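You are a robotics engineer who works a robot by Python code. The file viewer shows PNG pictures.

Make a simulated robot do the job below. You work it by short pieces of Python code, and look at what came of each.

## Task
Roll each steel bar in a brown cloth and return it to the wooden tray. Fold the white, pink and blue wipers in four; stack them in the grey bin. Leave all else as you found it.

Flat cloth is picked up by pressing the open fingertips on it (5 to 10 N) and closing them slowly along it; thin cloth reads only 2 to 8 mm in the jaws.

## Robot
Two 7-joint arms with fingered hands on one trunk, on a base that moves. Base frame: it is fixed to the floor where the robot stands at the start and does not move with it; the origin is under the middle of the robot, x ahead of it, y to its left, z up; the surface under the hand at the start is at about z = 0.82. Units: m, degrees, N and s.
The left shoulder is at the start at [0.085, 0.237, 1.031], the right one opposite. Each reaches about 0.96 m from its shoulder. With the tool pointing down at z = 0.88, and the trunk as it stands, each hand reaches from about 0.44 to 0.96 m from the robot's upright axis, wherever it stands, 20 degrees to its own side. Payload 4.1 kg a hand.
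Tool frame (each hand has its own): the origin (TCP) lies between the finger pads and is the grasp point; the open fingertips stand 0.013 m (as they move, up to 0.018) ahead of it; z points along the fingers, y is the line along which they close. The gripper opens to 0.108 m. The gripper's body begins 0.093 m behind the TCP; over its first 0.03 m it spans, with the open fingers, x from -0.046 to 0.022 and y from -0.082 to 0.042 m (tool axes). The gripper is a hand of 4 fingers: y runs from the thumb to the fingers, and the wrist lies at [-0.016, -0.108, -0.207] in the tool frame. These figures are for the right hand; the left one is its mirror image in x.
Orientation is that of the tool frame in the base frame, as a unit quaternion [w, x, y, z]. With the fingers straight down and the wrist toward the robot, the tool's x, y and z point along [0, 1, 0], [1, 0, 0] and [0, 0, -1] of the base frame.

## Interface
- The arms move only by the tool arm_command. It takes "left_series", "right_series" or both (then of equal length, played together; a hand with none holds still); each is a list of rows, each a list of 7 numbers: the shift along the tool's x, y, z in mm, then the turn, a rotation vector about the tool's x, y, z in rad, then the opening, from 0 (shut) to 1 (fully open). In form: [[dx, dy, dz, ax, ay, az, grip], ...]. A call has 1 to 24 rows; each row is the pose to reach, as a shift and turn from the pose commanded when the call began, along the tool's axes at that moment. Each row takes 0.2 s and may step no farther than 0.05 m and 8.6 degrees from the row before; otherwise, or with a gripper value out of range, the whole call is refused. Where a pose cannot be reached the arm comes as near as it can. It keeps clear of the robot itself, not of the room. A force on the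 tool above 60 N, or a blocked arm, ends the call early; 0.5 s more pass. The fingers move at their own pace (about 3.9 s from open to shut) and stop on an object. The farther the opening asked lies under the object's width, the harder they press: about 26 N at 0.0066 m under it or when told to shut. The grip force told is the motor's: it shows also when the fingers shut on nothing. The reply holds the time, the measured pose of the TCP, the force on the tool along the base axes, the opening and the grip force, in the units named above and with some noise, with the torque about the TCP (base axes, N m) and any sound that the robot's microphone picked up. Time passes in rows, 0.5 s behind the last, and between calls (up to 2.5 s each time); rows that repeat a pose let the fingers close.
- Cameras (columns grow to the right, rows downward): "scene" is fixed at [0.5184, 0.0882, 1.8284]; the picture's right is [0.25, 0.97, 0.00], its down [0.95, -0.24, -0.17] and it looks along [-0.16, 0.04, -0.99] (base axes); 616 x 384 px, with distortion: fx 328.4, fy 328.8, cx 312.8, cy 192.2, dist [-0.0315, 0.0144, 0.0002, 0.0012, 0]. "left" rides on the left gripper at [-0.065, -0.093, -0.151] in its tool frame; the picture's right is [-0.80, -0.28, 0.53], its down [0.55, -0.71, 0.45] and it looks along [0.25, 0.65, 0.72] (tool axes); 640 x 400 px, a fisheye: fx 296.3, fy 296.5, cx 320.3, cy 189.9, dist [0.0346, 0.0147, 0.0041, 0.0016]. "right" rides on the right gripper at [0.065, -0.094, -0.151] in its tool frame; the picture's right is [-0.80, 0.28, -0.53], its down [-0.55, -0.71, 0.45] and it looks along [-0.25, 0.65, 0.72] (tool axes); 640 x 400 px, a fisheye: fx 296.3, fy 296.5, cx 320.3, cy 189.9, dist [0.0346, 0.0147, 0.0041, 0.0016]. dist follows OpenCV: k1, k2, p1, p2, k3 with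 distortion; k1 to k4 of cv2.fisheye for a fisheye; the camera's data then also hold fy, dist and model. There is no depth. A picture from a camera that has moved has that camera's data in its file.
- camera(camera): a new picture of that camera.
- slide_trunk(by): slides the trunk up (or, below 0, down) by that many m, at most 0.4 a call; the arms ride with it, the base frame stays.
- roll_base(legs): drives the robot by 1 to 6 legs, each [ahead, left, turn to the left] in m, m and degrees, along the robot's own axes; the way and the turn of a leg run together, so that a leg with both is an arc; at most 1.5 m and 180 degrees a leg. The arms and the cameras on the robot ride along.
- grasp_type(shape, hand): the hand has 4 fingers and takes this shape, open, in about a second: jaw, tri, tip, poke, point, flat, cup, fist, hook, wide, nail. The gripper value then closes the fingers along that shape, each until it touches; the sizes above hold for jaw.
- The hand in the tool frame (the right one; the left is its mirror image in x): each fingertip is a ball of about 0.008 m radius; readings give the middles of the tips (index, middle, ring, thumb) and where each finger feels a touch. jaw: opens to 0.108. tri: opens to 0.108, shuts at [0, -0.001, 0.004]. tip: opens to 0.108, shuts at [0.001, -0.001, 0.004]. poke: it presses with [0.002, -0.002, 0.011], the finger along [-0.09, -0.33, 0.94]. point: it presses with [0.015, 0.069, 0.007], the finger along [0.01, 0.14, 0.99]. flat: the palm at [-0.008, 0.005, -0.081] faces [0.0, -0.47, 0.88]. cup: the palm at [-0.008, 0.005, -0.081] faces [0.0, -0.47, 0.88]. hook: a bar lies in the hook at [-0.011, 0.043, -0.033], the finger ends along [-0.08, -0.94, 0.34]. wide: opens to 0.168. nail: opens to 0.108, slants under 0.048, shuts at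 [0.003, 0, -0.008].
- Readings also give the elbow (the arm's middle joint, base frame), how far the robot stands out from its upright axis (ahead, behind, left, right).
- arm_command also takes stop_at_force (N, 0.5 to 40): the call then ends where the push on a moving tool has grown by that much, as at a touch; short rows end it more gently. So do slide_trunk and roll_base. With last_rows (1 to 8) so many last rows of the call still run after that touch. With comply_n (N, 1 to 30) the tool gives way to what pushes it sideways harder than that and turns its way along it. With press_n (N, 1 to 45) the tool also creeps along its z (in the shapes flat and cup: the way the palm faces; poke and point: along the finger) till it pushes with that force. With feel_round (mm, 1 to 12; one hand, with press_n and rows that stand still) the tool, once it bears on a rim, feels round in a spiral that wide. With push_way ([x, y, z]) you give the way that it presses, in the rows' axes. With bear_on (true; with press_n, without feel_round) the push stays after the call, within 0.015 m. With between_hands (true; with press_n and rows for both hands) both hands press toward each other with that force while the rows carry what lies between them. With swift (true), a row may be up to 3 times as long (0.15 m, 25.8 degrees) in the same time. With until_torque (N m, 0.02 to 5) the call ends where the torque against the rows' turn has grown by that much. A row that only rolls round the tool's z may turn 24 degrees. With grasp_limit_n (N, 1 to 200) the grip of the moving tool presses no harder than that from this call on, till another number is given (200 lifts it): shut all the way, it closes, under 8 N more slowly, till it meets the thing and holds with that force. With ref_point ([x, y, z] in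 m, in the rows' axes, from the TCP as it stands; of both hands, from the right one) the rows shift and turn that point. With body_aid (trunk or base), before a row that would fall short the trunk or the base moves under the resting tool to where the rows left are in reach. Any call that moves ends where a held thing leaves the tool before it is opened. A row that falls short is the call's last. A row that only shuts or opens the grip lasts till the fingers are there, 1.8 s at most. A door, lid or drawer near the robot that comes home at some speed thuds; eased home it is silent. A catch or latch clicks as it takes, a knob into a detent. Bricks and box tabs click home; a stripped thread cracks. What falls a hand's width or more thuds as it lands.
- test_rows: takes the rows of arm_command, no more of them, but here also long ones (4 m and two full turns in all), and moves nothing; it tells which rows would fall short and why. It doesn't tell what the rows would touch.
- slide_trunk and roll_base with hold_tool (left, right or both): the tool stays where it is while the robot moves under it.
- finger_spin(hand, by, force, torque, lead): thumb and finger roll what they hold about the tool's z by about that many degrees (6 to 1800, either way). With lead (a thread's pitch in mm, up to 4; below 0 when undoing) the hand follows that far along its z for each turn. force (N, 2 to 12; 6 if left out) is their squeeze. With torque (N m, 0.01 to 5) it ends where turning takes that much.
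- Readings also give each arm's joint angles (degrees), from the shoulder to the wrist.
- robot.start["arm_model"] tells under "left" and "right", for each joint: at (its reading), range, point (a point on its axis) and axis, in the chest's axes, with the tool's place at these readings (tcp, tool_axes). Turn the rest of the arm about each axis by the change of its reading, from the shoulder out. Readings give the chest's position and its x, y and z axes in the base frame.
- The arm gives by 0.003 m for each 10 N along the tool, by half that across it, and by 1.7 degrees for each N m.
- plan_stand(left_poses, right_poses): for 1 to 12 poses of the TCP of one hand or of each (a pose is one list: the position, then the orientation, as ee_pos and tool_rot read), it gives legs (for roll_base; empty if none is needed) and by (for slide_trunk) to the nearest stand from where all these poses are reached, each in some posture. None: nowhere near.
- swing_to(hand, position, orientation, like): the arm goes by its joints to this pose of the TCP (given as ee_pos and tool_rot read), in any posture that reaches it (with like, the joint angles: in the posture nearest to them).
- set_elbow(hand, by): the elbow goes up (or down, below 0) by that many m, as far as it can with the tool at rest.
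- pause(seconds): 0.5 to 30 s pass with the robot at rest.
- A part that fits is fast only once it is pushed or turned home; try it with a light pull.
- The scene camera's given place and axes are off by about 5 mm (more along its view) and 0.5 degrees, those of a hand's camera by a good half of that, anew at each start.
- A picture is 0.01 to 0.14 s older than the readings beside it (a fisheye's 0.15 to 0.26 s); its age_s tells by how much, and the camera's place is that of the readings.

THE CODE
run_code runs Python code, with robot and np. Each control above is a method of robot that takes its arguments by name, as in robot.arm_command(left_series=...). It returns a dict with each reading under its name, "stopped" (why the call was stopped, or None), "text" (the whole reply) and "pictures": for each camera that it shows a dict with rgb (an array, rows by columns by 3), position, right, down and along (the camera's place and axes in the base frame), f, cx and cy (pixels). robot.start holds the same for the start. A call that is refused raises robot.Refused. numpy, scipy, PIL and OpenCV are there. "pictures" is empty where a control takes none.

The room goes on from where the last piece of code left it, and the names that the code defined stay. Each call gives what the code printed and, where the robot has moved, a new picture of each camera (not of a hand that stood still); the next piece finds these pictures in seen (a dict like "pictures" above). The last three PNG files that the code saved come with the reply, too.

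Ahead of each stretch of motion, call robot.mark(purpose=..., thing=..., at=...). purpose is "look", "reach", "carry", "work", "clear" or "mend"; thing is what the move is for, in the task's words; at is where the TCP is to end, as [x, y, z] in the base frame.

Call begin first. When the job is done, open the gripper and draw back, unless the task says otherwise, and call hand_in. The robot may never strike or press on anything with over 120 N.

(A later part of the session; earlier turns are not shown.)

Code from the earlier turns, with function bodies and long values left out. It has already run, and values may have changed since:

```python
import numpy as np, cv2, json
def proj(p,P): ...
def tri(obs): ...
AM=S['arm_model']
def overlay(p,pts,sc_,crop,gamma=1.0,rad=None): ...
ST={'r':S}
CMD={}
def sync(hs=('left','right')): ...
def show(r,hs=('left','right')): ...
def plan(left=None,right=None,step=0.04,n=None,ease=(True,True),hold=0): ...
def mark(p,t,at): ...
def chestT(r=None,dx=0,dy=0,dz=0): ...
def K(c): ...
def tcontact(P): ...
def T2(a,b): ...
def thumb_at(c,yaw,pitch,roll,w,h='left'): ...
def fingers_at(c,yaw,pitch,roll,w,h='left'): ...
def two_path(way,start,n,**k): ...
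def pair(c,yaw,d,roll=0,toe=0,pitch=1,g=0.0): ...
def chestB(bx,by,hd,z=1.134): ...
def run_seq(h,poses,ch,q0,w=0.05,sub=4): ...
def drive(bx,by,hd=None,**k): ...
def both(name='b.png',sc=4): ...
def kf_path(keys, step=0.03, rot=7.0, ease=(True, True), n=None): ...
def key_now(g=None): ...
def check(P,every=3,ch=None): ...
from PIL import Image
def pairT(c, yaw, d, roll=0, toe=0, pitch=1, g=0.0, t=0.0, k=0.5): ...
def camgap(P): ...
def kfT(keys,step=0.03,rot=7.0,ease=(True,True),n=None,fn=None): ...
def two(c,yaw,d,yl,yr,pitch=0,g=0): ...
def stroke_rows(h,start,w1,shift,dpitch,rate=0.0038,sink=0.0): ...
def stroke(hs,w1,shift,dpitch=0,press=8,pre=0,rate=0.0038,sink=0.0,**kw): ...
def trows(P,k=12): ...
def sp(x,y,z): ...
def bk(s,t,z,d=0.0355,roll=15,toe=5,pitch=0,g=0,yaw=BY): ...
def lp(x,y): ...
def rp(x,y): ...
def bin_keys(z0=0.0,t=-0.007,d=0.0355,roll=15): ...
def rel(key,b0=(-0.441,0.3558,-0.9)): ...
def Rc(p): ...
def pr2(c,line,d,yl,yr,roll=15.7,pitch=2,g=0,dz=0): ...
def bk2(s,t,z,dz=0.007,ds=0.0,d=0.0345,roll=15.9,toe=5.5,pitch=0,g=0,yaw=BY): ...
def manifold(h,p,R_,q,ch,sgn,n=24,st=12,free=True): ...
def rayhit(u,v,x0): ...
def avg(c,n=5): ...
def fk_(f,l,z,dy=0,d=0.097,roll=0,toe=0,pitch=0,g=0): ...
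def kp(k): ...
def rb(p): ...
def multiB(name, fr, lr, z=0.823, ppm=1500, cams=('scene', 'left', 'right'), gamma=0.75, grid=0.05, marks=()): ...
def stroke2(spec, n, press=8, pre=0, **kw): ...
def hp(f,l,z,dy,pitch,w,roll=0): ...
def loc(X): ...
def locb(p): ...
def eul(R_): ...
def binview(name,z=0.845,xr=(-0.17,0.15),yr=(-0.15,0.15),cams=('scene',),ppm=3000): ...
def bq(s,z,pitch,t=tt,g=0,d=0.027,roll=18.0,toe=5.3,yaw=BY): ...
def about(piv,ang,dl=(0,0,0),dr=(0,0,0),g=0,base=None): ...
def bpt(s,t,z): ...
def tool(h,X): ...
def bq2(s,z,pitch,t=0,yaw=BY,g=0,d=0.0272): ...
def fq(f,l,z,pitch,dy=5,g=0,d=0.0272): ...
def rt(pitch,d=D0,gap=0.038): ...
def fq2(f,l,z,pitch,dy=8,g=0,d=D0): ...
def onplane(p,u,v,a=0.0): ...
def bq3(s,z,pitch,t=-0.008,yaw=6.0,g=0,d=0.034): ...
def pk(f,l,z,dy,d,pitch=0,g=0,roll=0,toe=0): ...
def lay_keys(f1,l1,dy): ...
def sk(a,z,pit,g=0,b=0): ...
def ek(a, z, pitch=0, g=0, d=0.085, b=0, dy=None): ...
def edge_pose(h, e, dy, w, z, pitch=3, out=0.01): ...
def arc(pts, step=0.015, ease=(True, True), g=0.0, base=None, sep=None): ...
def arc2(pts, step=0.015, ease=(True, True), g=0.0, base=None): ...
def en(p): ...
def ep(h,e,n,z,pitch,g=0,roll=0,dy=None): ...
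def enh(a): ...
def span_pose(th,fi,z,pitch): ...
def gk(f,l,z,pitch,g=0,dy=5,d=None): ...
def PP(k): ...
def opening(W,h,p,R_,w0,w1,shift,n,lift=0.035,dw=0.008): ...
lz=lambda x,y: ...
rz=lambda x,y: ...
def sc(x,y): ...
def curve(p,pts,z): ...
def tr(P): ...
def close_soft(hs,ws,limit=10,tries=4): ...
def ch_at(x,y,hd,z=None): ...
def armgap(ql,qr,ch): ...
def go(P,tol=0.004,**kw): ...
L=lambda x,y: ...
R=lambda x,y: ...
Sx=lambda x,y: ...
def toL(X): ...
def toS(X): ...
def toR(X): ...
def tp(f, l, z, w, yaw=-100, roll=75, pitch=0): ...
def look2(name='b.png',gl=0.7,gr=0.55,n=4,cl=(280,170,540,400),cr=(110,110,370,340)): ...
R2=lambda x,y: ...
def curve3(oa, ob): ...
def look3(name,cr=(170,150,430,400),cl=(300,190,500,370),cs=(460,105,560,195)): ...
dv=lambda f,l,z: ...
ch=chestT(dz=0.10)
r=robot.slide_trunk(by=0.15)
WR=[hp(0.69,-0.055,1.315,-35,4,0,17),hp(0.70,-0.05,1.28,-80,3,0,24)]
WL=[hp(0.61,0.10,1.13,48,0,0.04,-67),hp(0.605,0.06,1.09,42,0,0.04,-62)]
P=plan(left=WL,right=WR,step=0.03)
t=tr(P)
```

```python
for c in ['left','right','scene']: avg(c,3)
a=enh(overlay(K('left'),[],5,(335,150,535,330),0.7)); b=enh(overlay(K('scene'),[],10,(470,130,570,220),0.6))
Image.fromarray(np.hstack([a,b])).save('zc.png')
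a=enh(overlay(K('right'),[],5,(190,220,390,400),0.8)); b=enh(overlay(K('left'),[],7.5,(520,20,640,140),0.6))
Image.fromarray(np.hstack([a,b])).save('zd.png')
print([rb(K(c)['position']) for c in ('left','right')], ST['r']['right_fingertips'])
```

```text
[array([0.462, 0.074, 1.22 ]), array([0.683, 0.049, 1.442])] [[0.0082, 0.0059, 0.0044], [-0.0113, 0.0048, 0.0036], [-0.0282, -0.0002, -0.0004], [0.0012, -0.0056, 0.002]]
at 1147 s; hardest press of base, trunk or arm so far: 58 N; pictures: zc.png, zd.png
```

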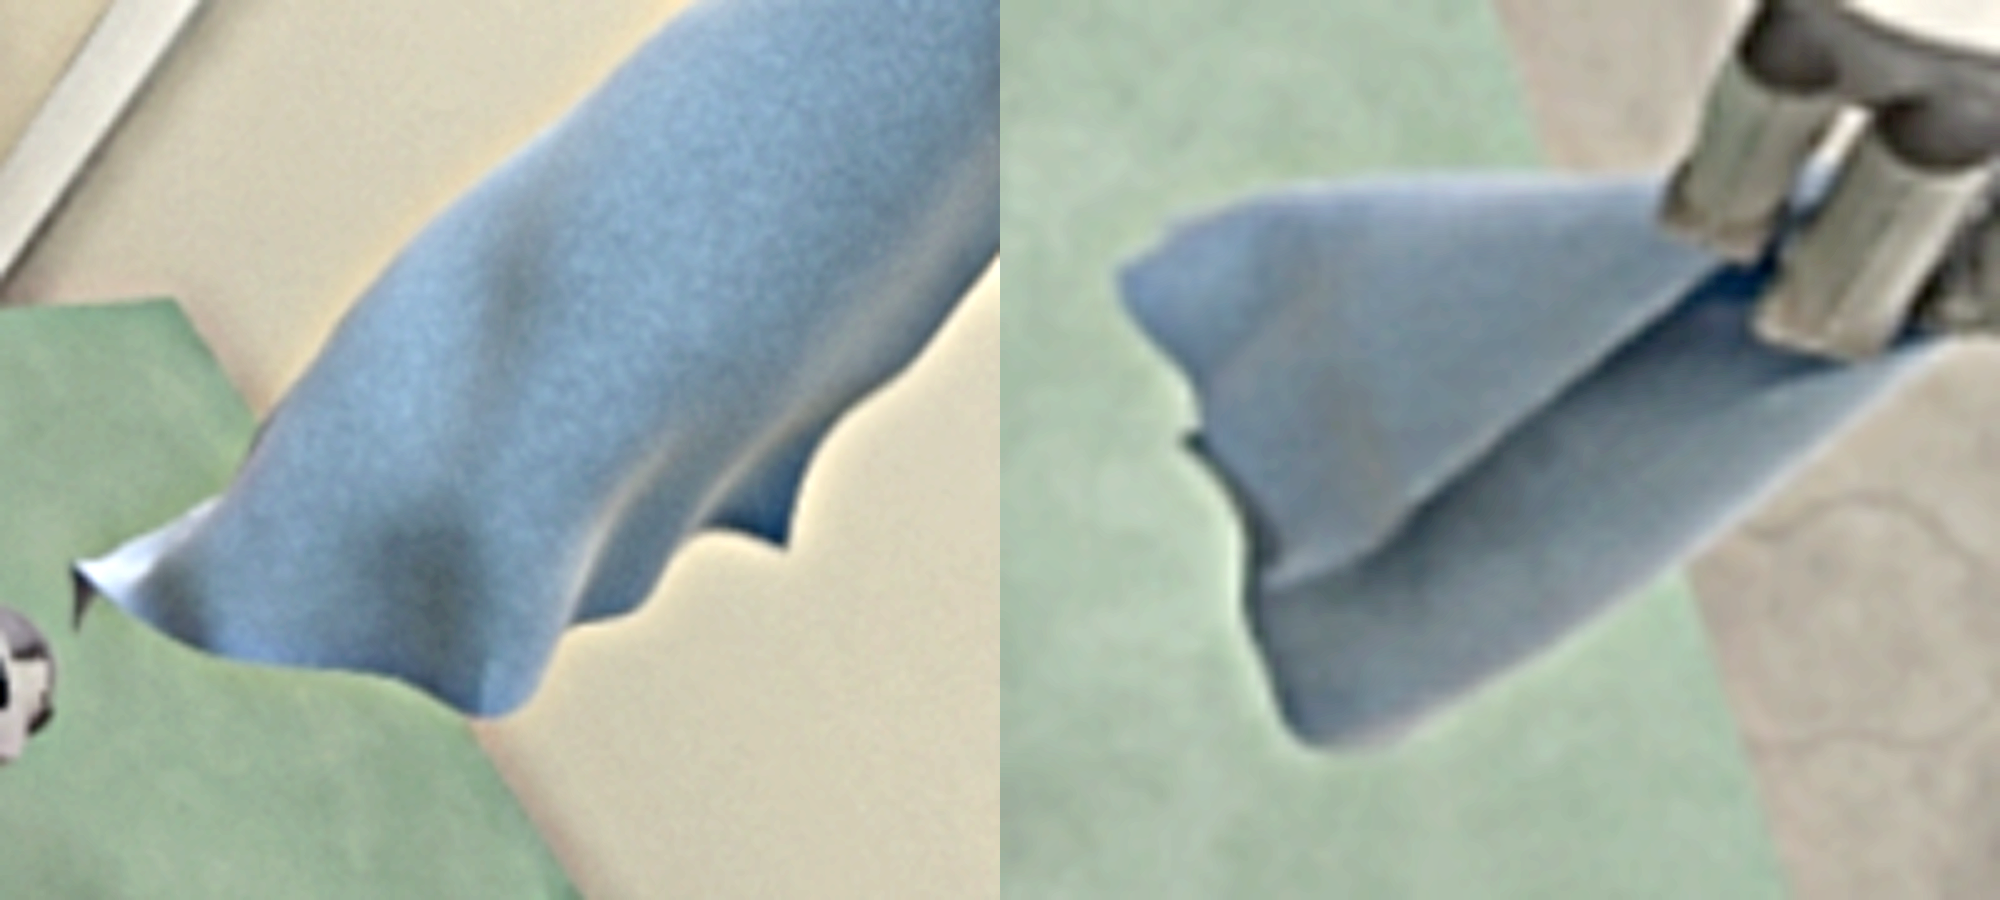

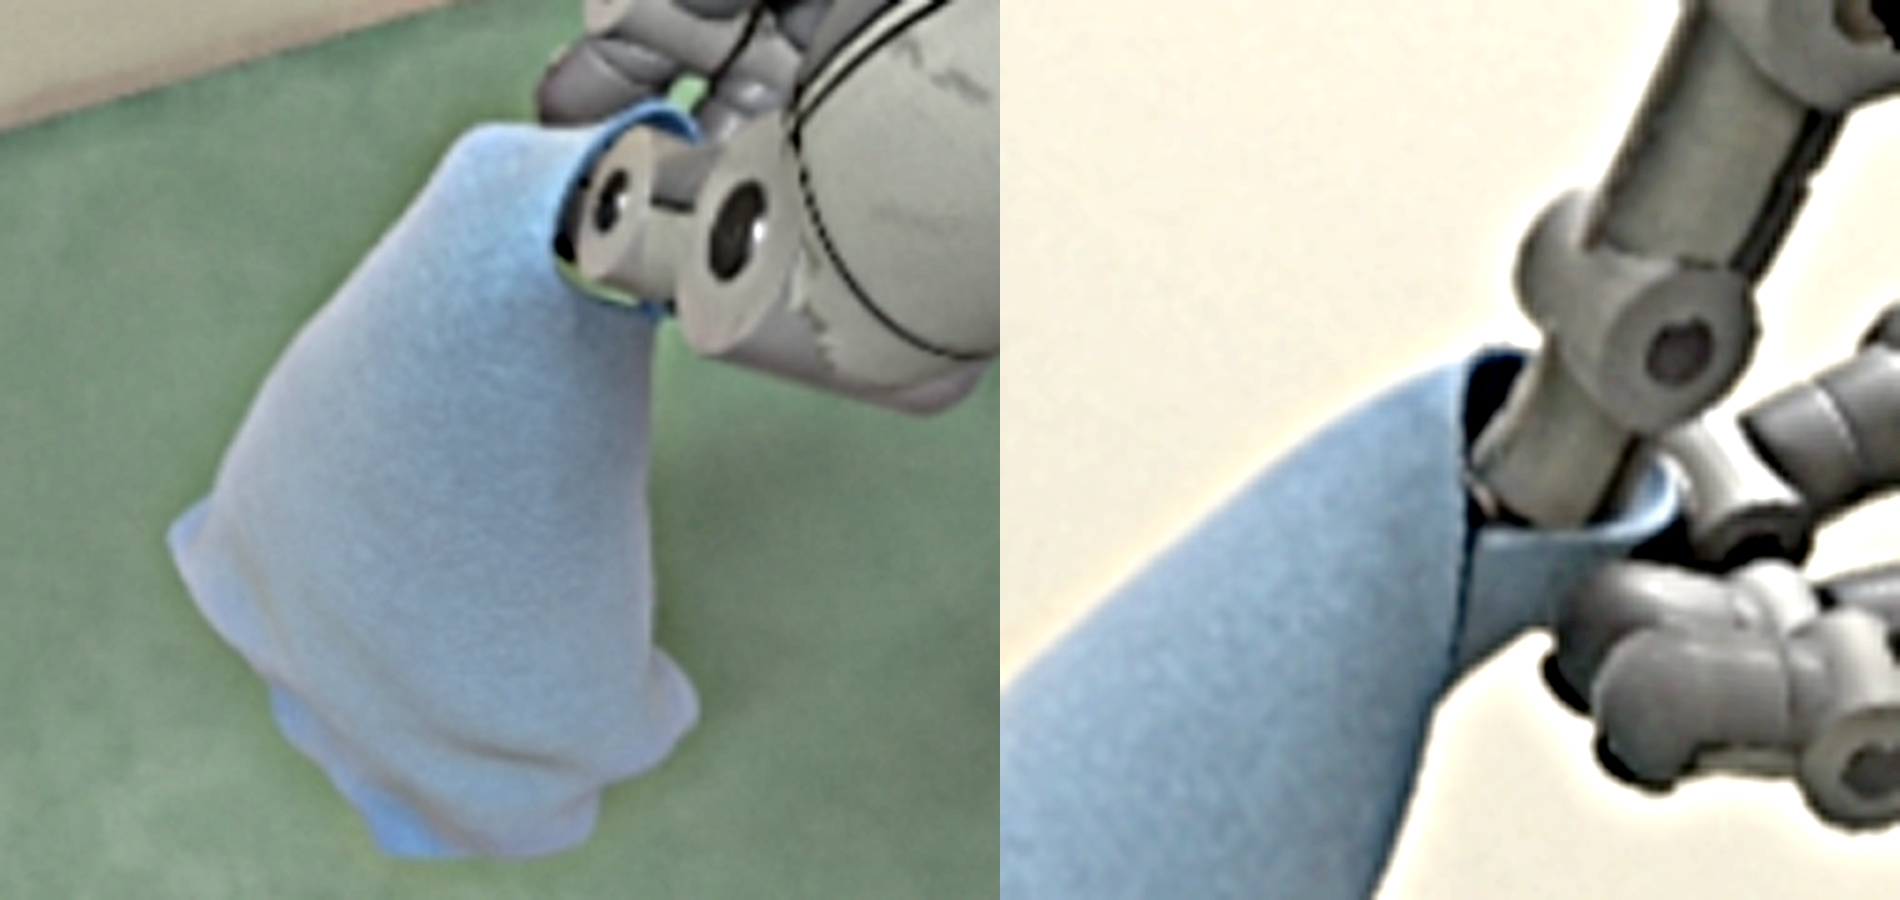

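```python
pl,pr,ps=K('left'),K('right'),K('scene')
X,e=tri([(pl,492.1,259.1),(ps,496.5,188)]); print('A?',rb(X),e)
X,e=tri([(pl,350,275),(ps,488,173.5)]); print('D?',rb(X),e)
ch=chestT()
for yr,rr,pt,fr_,lr_ in [(-25,-40,5,0.68,-0.12),(-25,-40,20,0.70,-0.12),(-10,-40,20,0.70,-0.12),(-40,-40,15,0.68,-0.12),(-25,-50,20,0.70,-0.14)]:
    oR=run_seq('right',[hp(0.69,-0.08,1.28,-55,4,0,-5),hp(fr_,lr_,1.28,yr,pt,0,rr)],ch,ST['r']['right_joint angles'],w=0.02,sub=6)
    print('R',[(round(x[0],3),round(x[1]),x[2]) for x in oR],oR[-1][4].round(),round(armgap(ST['r']['left_joint angles'],oR[-1][4],ch),3))
```

```text
A? [ 0.702 -0.091  1.108] [0.0011, 0.0011]
D? [ 0.71  -0.002  0.974] [0.0063, 0.0063]
R [(np.float64(0.0), 20, 5), (np.float64(0.0), 17, 5)] [ 126.   28. -114.   65.  -92.   97. -123.] 0.251
R [(np.float64(0.0), 20, 5), (np.float64(0.0), 20, 5)] [ 128.   29. -116.   75. -103.   91. -116.] 0.21
R [(np.float64(0.0), 20, 5), (np.float64(0.0), 21, 5)] [ 129.   36. -113.   87. -110.   82. -117.] 0.206
R [(np.float64(0.0), 20, 5), (np.float64(0.0), 13, 5)] [ 127.   23. -118.   61.  -92.  102. -115.] 0.237
R [(np.float64(0.0), 20, 5), (np.float64(0.0), 18, 5)] [ 128.   27. -119.   74. -104.   93. -123.] 0.204
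at 1147 s; hardest press of base, trunk or arm so far: 58 N; pictures: none, as the robot has not moved
```

```python
WR=[hp(0.695,-0.085,1.28,-58,7,0,-10),hp(0.69,-0.12,1.28,-25,12,0,-42)]
P=plan(right=WR,step=0.035)
t=tr(P); print(len(P['right']),t[:200])
if t.startswith('every'):
    mark('mend','blue wiper',WR[-1][0])
    ok=go(P)
    both('b.png')
```

```text
17 every row is in reach
right fingertips at the last pose, as now bent (base frame): [[0.518, 0.502, 1.273], [0.519, 0.488, 1.286], [0.516, 0.475, 1.3], [0.507, 0.493, 1.278]]
t 1154.1 stopped: None | base [-0.1195, 0.1961, 35.3] chest z 1.2828
  right [0.5123, 0.4959, 1.2813] yaw/pitch/roll [ 10.4  12.3 -42.2] F [-2.1, -1.0, -2.2] T [0.29, -0.5, 0.31] w 0.0 gf 13.6 elb [0.296, 0.269, 1.558] q [132.2, 24.6, -125.4, 69.6, -88.9, 87.8, -120.3]
  * right joints allow a turn about the tool's z of [50.0, -40.0]
  * hardest press of base, trunk or arm so far 58 N
  * stops so far 1
at 1156 s; hardest press of base, trunk or arm so far: 58 N; pictures: scene, right, b.png
```

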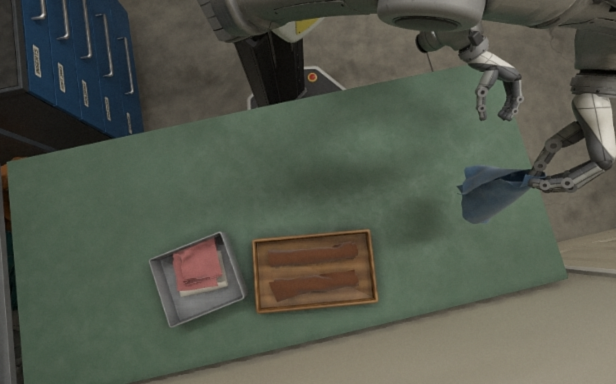

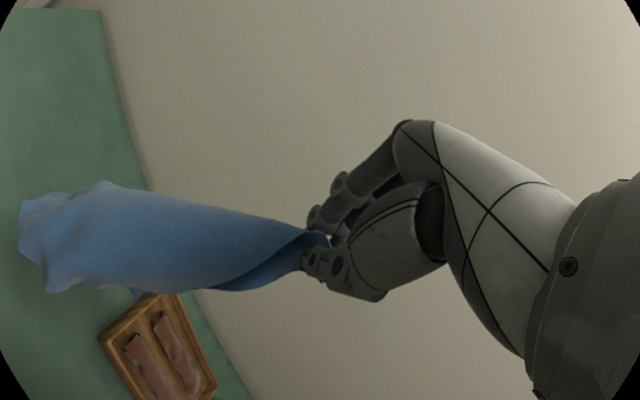

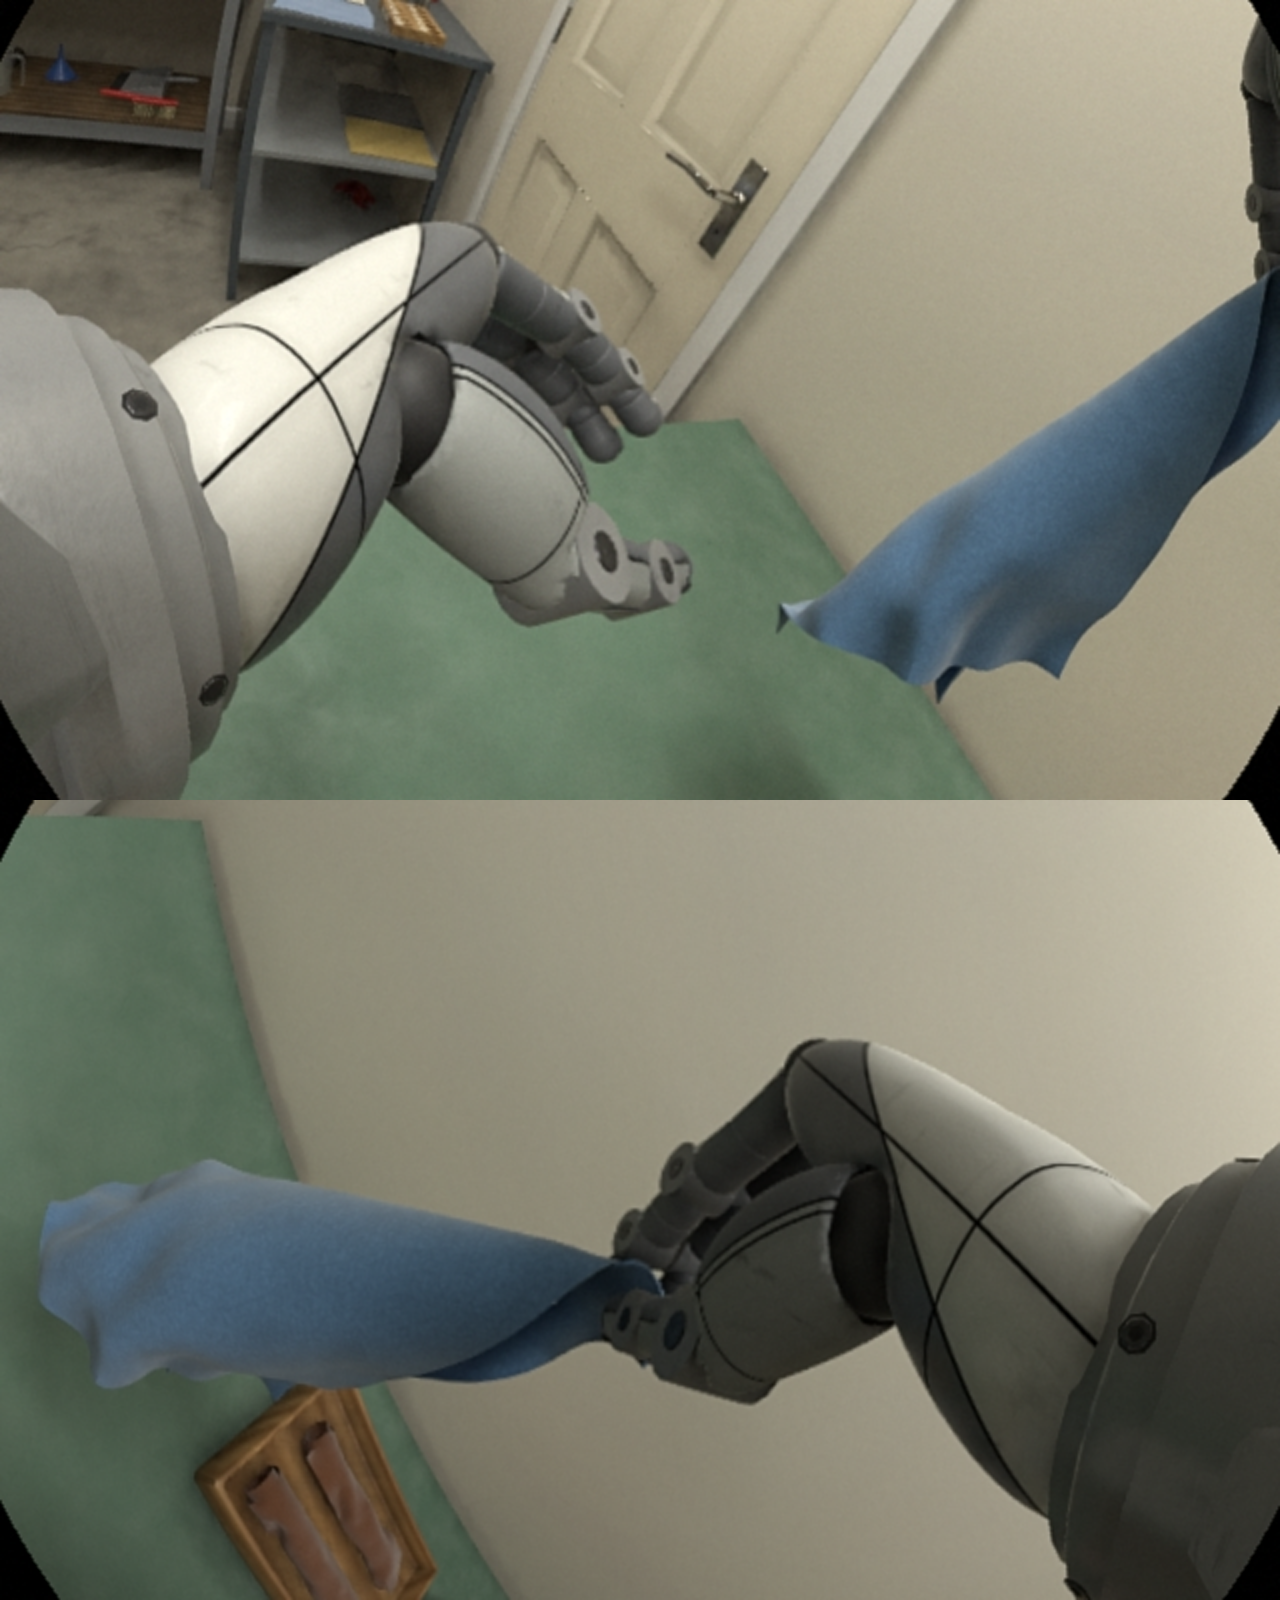

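```python
pl,pr,ps=K('left'),K('right'),K('scene')
a=enh(overlay(pl,[],4,(380,160,640,385),0.6)); b=enh(overlay(ps,[],10,(450,145,545,235),0.55))
Image.fromarray(np.hstack([a,b])).save('zc.png')
Image.fromarray(enh(overlay(pr,[],5,(10,160,350,320),0.6))).save('zd.png')
X,e=tri([(pl,529.5,338.5),(pr,139,299)]); print('A?',rb(X),e,proj(ps,X))
X,e=tri([(pl,456,341.5),(pr,50,293)]); print('bump',rb(X),e,proj(ps,X))
print([rb(K(c)['position']) for c in ('left','right')], ST['r']['right_fingertips'])
```

```text
A? [ 0.647 -0.154  1.095] [0.0006, 0.0006] [[458.53630734 194.3009771 ]]
bump [ 0.629 -0.083  1.061] [0.003, 0.003] [[463.42231956 169.32337987]]
[array([0.462, 0.074, 1.22 ]), array([0.635, 0.056, 1.332])] [[0.0082, 0.0059, 0.0044], [-0.0113, 0.0048, 0.0036], [-0.0282, -0.0002, -0.0004], [0.0018, -0.0056, 0.0021]]
at 1156 s; hardest press of base, trunk or arm so far: 58 N; pictures: zc.png, zd.png
```

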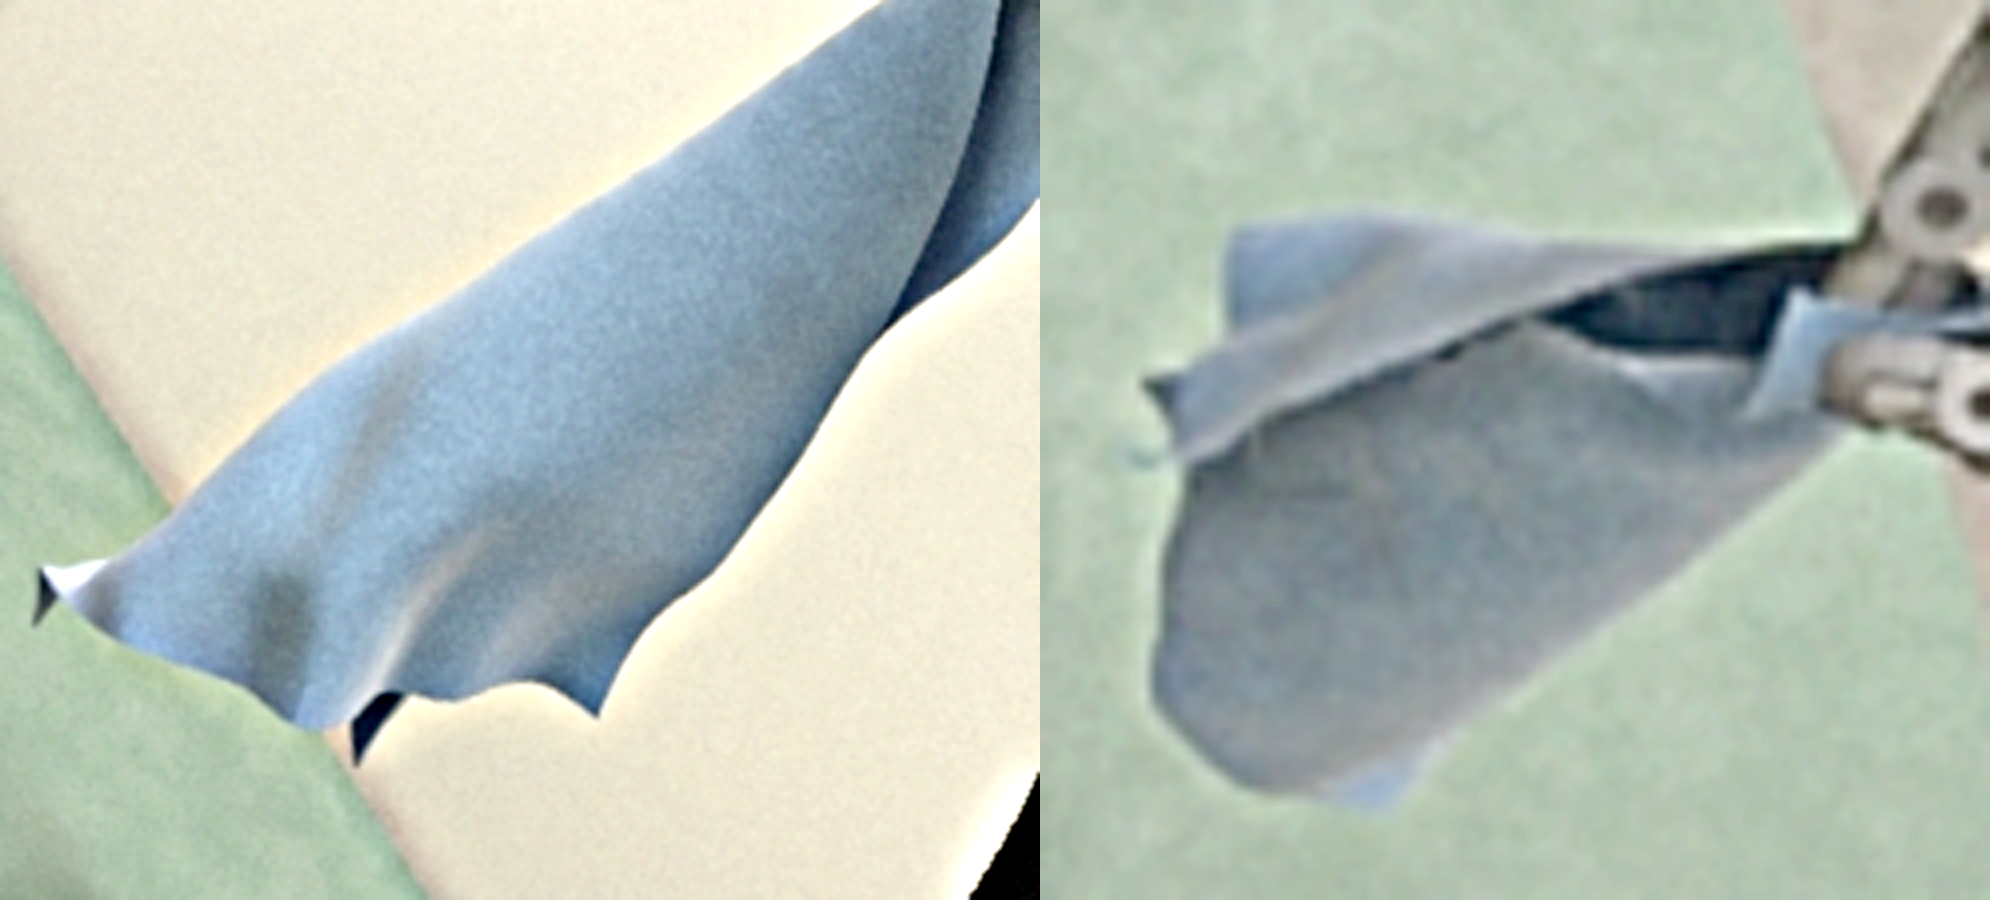

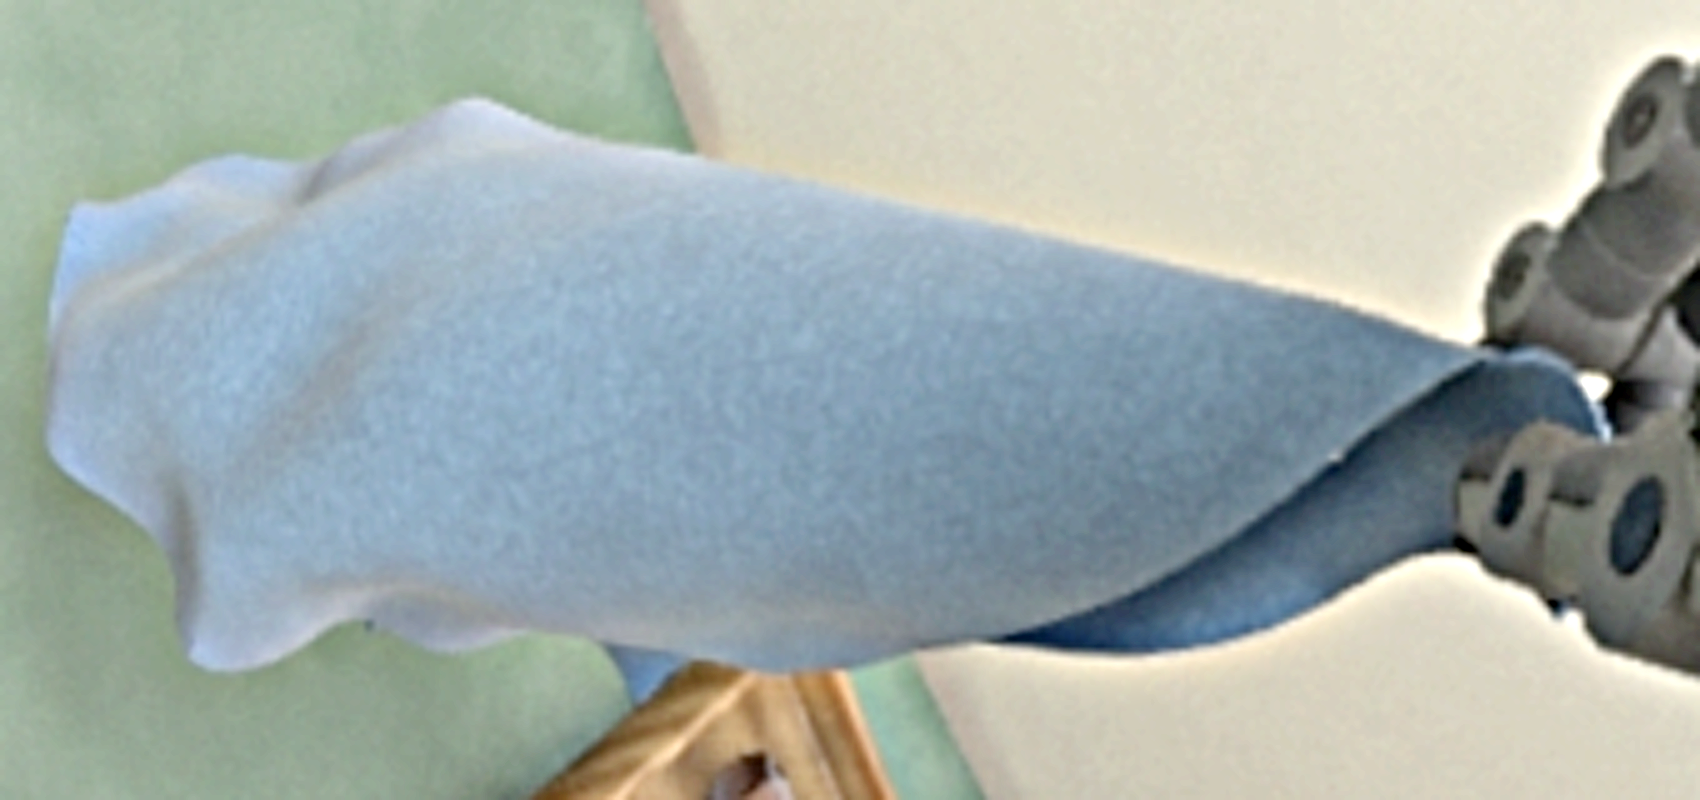

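```python
ch=chestT()
for yr,rr,pt,fr_,lr_ in [(-25,-75,12,0.69,-0.13),(-15,-75,12,0.70,-0.13),(-25,-70,25,0.70,-0.13),(-35,-65,20,0.68,-0.14)]:
    oR=run_seq('right',[hp(fr_,lr_,1.28,yr,pt,0,rr)],ch,ST['r']['right_joint angles'],w=0.02,sub=6)
    print('R',[(round(x[0],3),round(x[1]),x[2]) for x in oR],oR[-1][4].round(),round(armgap(ST['r']['left_joint angles'],oR[-1][4],ch),3))
WR=[hp(0.70,-0.13,1.28,-22,18,0,-72)]
P=plan(right=WR,step=0.04)
t=tr(P); print(len(P['right']),t[:200])
if t.startswith('every'):
    mark('mend','blue wiper',WR[-1][0])
    ok=go(P)
    both('b.png')
    Image.fromarray(enh(overlay(K('scene'),[],8,(435,130,565,245),0.55))).save('zd.png')
```

```text
R [(np.float64(0.0), 11, 5)] [ 125.   13. -126.   58. -102.  104. -145.] 0.185
R [(np.float64(0.0), 18, 5)] [ 127.   16. -125.   68. -106.   97. -142.] 0.167
R [(np.float64(0.0), 20, 5)] [ 128.   18. -124.   72. -108.   95. -134.] 0.159
R [(np.float64(0.0), 12, 5)] [ 127.   17. -125.   63.  -99.  103. -133.] 0.191
7 every row is in reach
right fingertips at the last pose, as now bent (base frame): [[0.533, 0.496, 1.272], [0.533, 0.491, 1.29], [0.528, 0.485, 1.308], [0.522, 0.489, 1.278]]
t 1161.8 stopped: None | base [-0.1195, 0.1961, 35.3] chest z 1.2822
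  right [0.5265, 0.4934, 1.2813] yaw/pitch/roll [ 13.4  18.2 -72.2] F [-1.6, -2.4, -1.6] T [0.26, -0.36, 0.51] w 0.0 gf 14.3 elb [0.271, 0.32, 1.526] q [130.3, 14.9, -130.5, 68.2, -100.0, 93.1, -137.7]
  * right joints allow a turn about the tool's z of [20.0, -30.0]
  * hardest press of base, trunk or arm so far 58 N
  * stops so far 1
at 1164 s; hardest press of base, trunk or arm so far: 58 N; pictures: scene, right, b.png, zd.png
```

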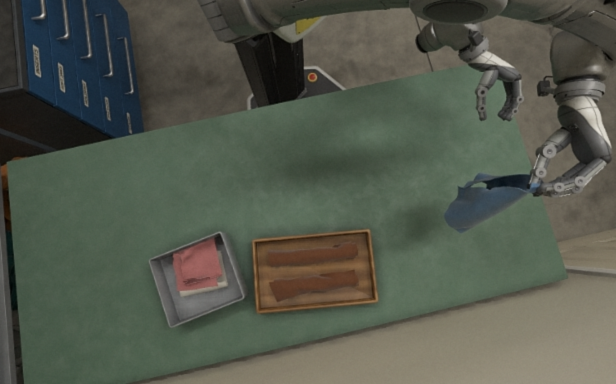

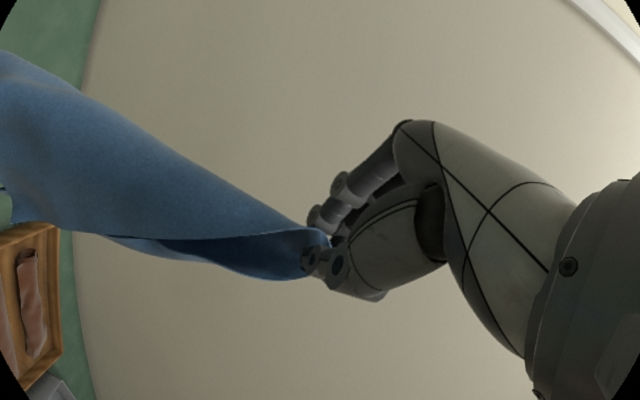

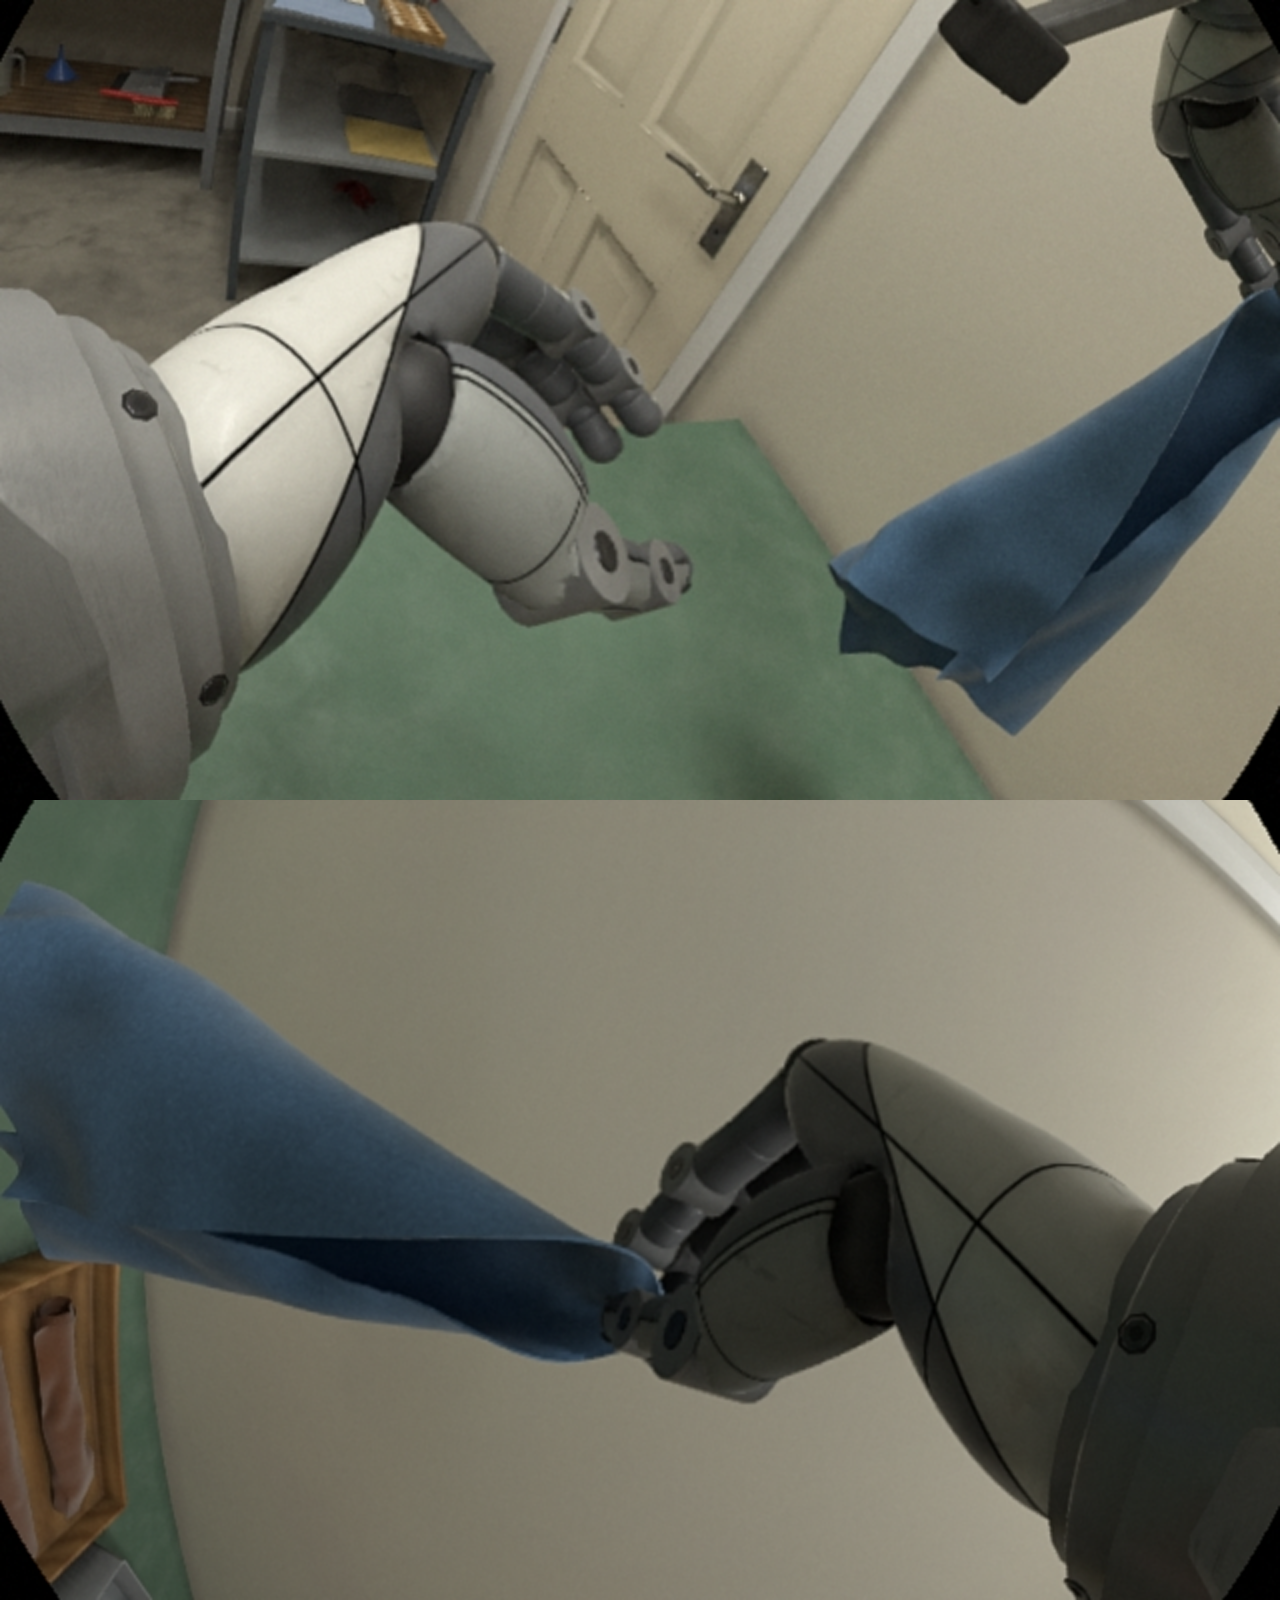

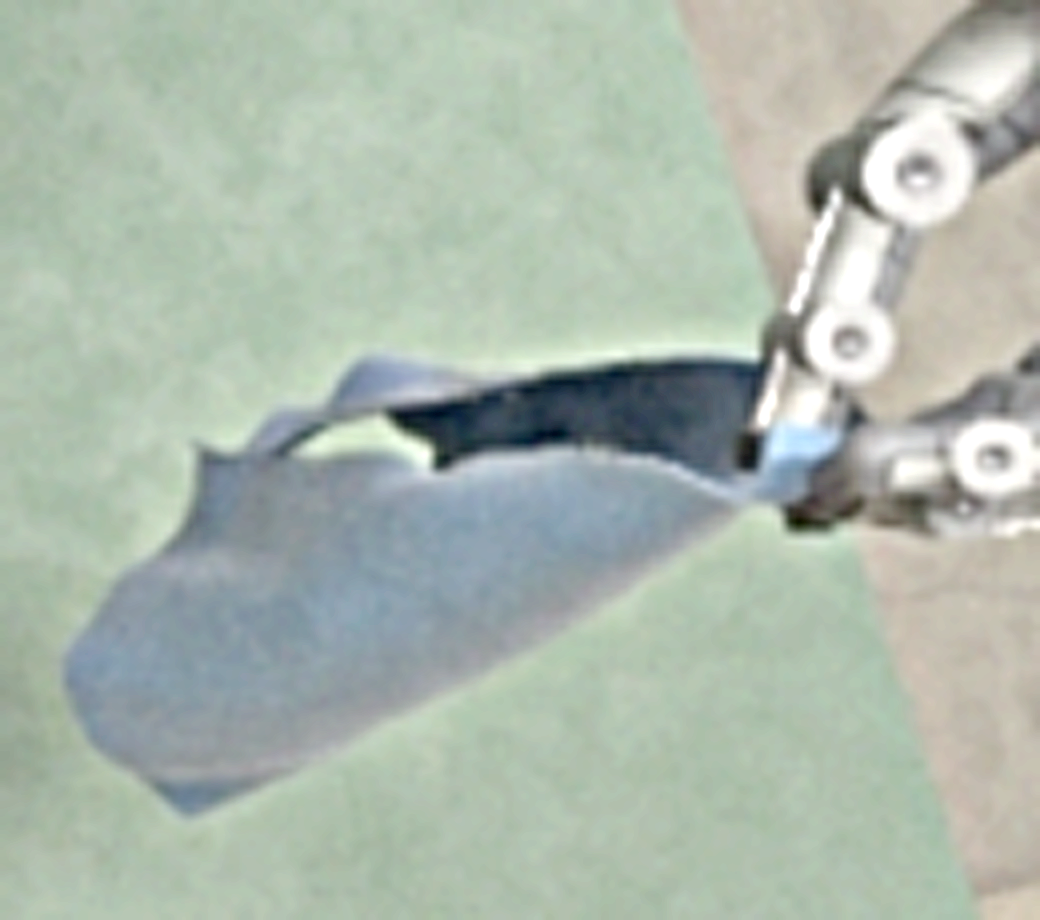

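```python
pl,pr,ps=K('left'),K('right'),K('scene')
a=enh(overlay(pl,[],4,(390,140,640,385),0.55)); b=enh(overlay(pr,[],4,(0,25,230,270),0.55))
Image.fromarray(np.hstack([a,b])).save('zc.png')
print([rb(K(c)['position']) for c in ('left','right')])
```

```text
[array([0.462, 0.074, 1.22 ]), array([0.622, 0.042, 1.251])]
at 1164 s; hardest press of base, trunk or arm so far: 58 N; pictures: zc.png
```

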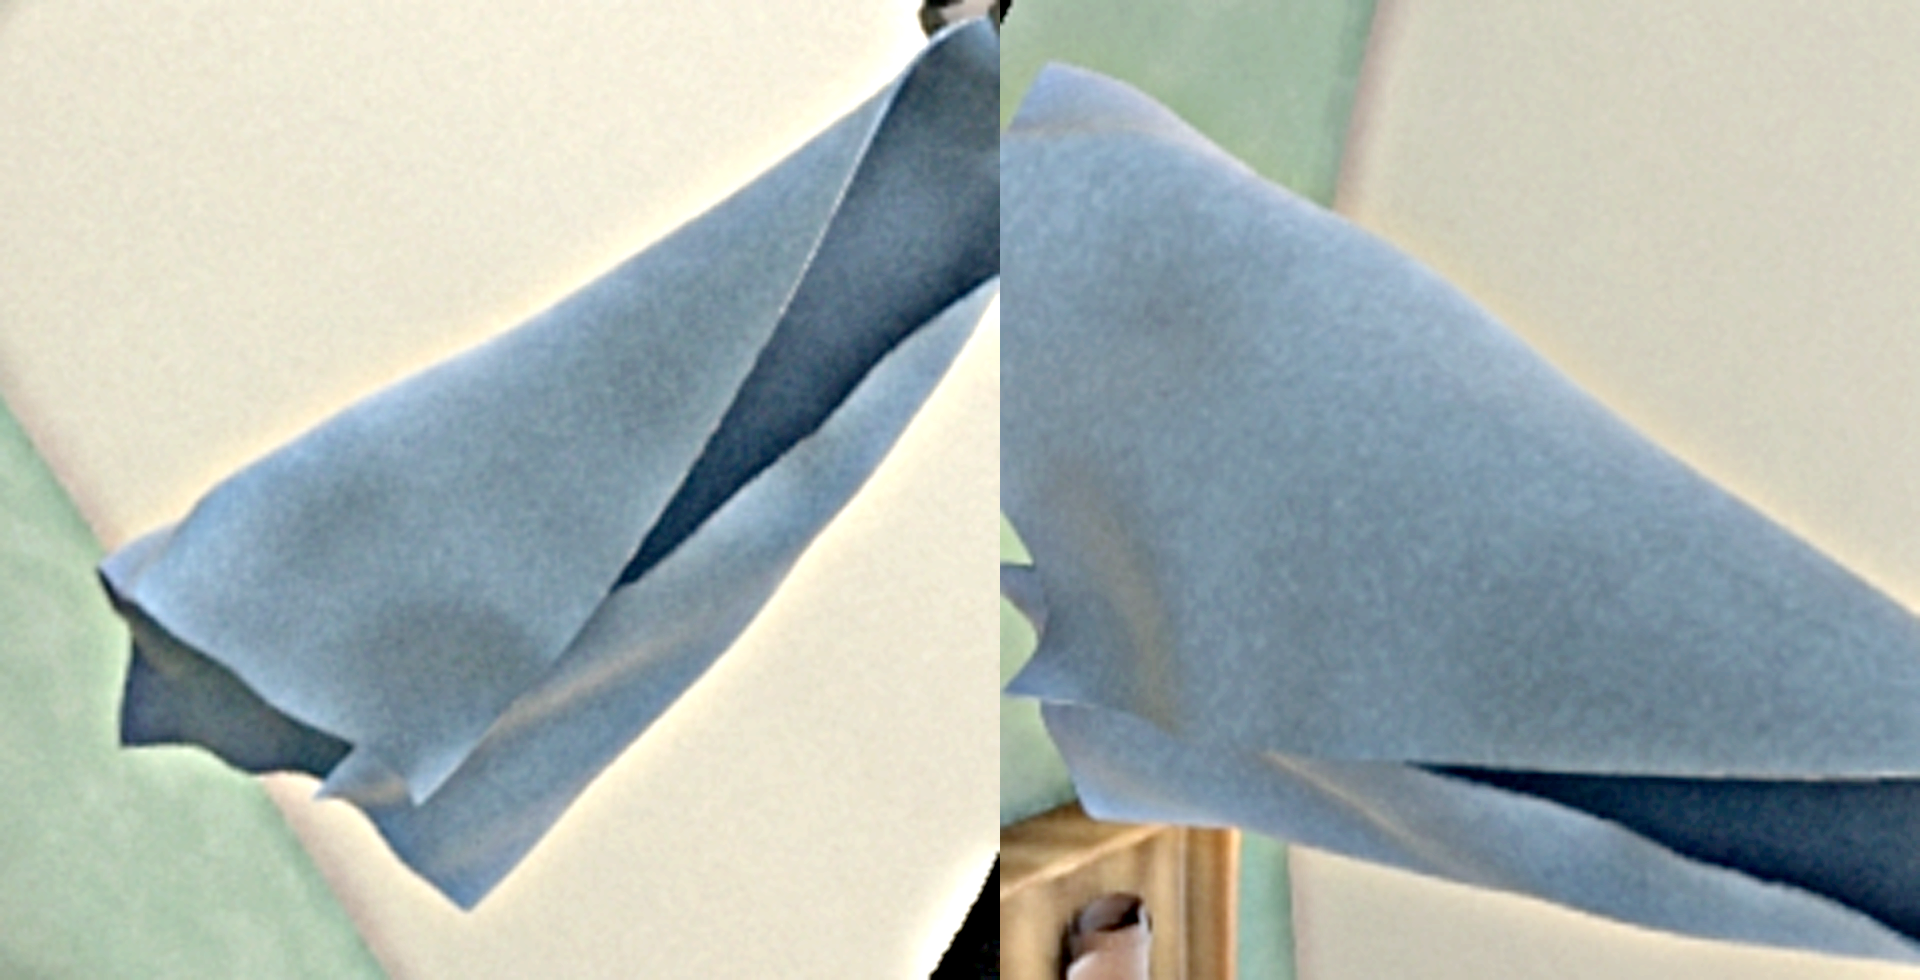

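```python
L=lambda x,y:(pl,390+x/4-.5,140+y/4-.5); R=lambda x,y:(pr,(x-1000)/4-.5,25+y/4-.5); Sx=lambda x,y:(ps,435+x/8-.5,130+y/8-.5)
for n,o in [('A',[L(417,803),R(1005,692)]),('C',[L(315,798),Sx(195,445)]),('right bump',[L(467,910),Sx(68,670)])]:
    X,e=tri(o); print(n,rb(X),e,((proj(ps,X)[0]+.5-[435,130])*8).round())
print('A edge',curve3([L(*q) for q in [(470,745),(540,680),(612,592),(700,460),(780,315),(860,160)]],[R(*q) for q in [(1005,692),(1120,705),(1180,735),(1270,755),(1410,765),(1700,777),(1920,778)]]+[(pr,280,219),(pr,305,222)]))
print('A edge/scene',curve3([L(*q) for q in [(470,745),(540,680),(612,592),(700,460),(780,315),(860,160)]],[Sx(*q) for q in [(270,460),(320,425),(385,410),(480,390),(600,365),(700,357),(760,362)]]))
print('C edge',curve3([L(*q) for q in [(640,580),(720,510),(810,435),(900,345)]],[Sx(*q) for q in [(195,445),(280,457),(380,460),(435,468),(520,450),(600,448),(680,470),(740,497)]]))
print('bottom edge',curve3([L(*q) for q in [(355,745),(290,708),(220,660),(140,610)]],[Sx(*q) for q in [(245,450),(275,415),(325,405),(345,375),(375,355)]]))
```

```text
A [ 0.647 -0.124  1.07 ] [0.0041, 0.0041] [212. 453.]
C [ 0.649 -0.115  1.051] [0.003, 0.003] [206. 446.]
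right bump [ 0.66  -0.193  1.039] [0.0004, 0.0004] [ 67. 670.]
A edge [([0.658, -0.133, 1.085], np.float64(0.2)), ([0.66, -0.129, 1.11], np.float64(0.1)), ([0.666, -0.125, 1.135], np.float64(0.2)), ([0.674, -0.118, 1.168], np.float64(0.5)), ([0.682, -0.109, 1.2], np.float64(0.1)), ([0.692, -0.102, 1.234], np.float64(0.2))]
A edge/scene [([0.652, -0.126, 1.09], np.float64(2.1)), ([0.653, -0.122, 1.113], np.float64(0.0)), ([0.657, -0.116, 1.139], np.float64(0.1)), ([0.665, -0.11, 1.17], np.float64(0.1)), ([0.674, -0.102, 1.201], np.float64(0.1)), ([0.686, -0.098, 1.234], np.float64(0.1))]
C edge [([0.665, -0.127, 1.141], np.float64(0.0)), ([0.671, -0.13, 1.164], np.float64(0.0)), ([0.672, -0.131, 1.189], np.float64(0.1)), ([0.675, -0.132, 1.215], np.float64(0.1))]
bottom edge [([0.654, -0.108, 1.069], np.float64(0.0)), ([0.661, -0.093, 1.063], np.float64(0.0)), ([0.666, -0.073, 1.059], np.float64(0.0)), ([0.676, -0.054, 1.05], np.float64(2.5))]
at 1164 s; hardest press of base, trunk or arm so far: 58 N; pictures: none, as the robot has not moved
```

```python
def tl(f,l,z,w,yaw=65,roll=-78,pitch=0):
    p,R_,g=hp(f,l,z,yaw,pitch,w,roll)
    return p-R_@np.array([0.001+0.05*w,-(w/2+0.008),0.003]),R_,g
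for yaw,roll in [(65,-78),(55,-78),(50,-72)]:
    WL=[tl(0.605,-0.03,1.115,0.036,yaw-12,roll+10),tl(0.62,-0.115,1.16,0.034,yaw,roll),tl(0.648,-0.128,1.18,0.032,yaw,roll),tl(0.685,-0.112,1.18,0.02,yaw,roll),tl(0.66,-0.08,1.08,0.0,yaw,roll)]
    P=plan(left=WL,step=0.03); check(P,every=4); print(yaw,roll,len(P['left']),tr(P)[:330])
```

```text
left err 0.0000 margin [(18, 5), (16, 1), (17, 1), (17, 1)] clear 0.073 [ 27.  -6. -47.  93. -57. -78. 147.]
65 -78 14 every row is in reach
left fingertips at the last pose, as now bent (base frame): [[0.461, 0.548, 1.09], [0.457, 0.547, 1.072], [0.45, 0.546, 1.056], [0.468, 0.492, 1.079]]
left err 0.0000 margin [(17, 3), (21, 1), (22, 1), (21, 1)] clear 0.074 [ 26.  -2. -46.  98. -50. -70. 142.]
55 -78 14 every row is in reach
left fingertips at the last pose, as now bent (base frame): [[0.467, 0.548, 1.09], [0.463, 0.548, 1.072], [0.456, 0.548, 1.056], [0.464, 0.492, 1.079]]
left err 0.0000 margin [(16, 3), (24, 5), (26, 1), (24, 1)] clear 0.079 [ 29.   1. -47. 103. -39. -73. 134.]
50 -72 14 every row is in reach
left fingertips at the last pose, as now bent (base frame): [[0.471, 0.547, 1.09], [0.466, 0.548, 1.072], [0.457, 0.549, 1.057], [0.462, 0.492, 1.079]]
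at 1164 s; hardest press of base, trunk or arm so far: 58 N; pictures: scene
```

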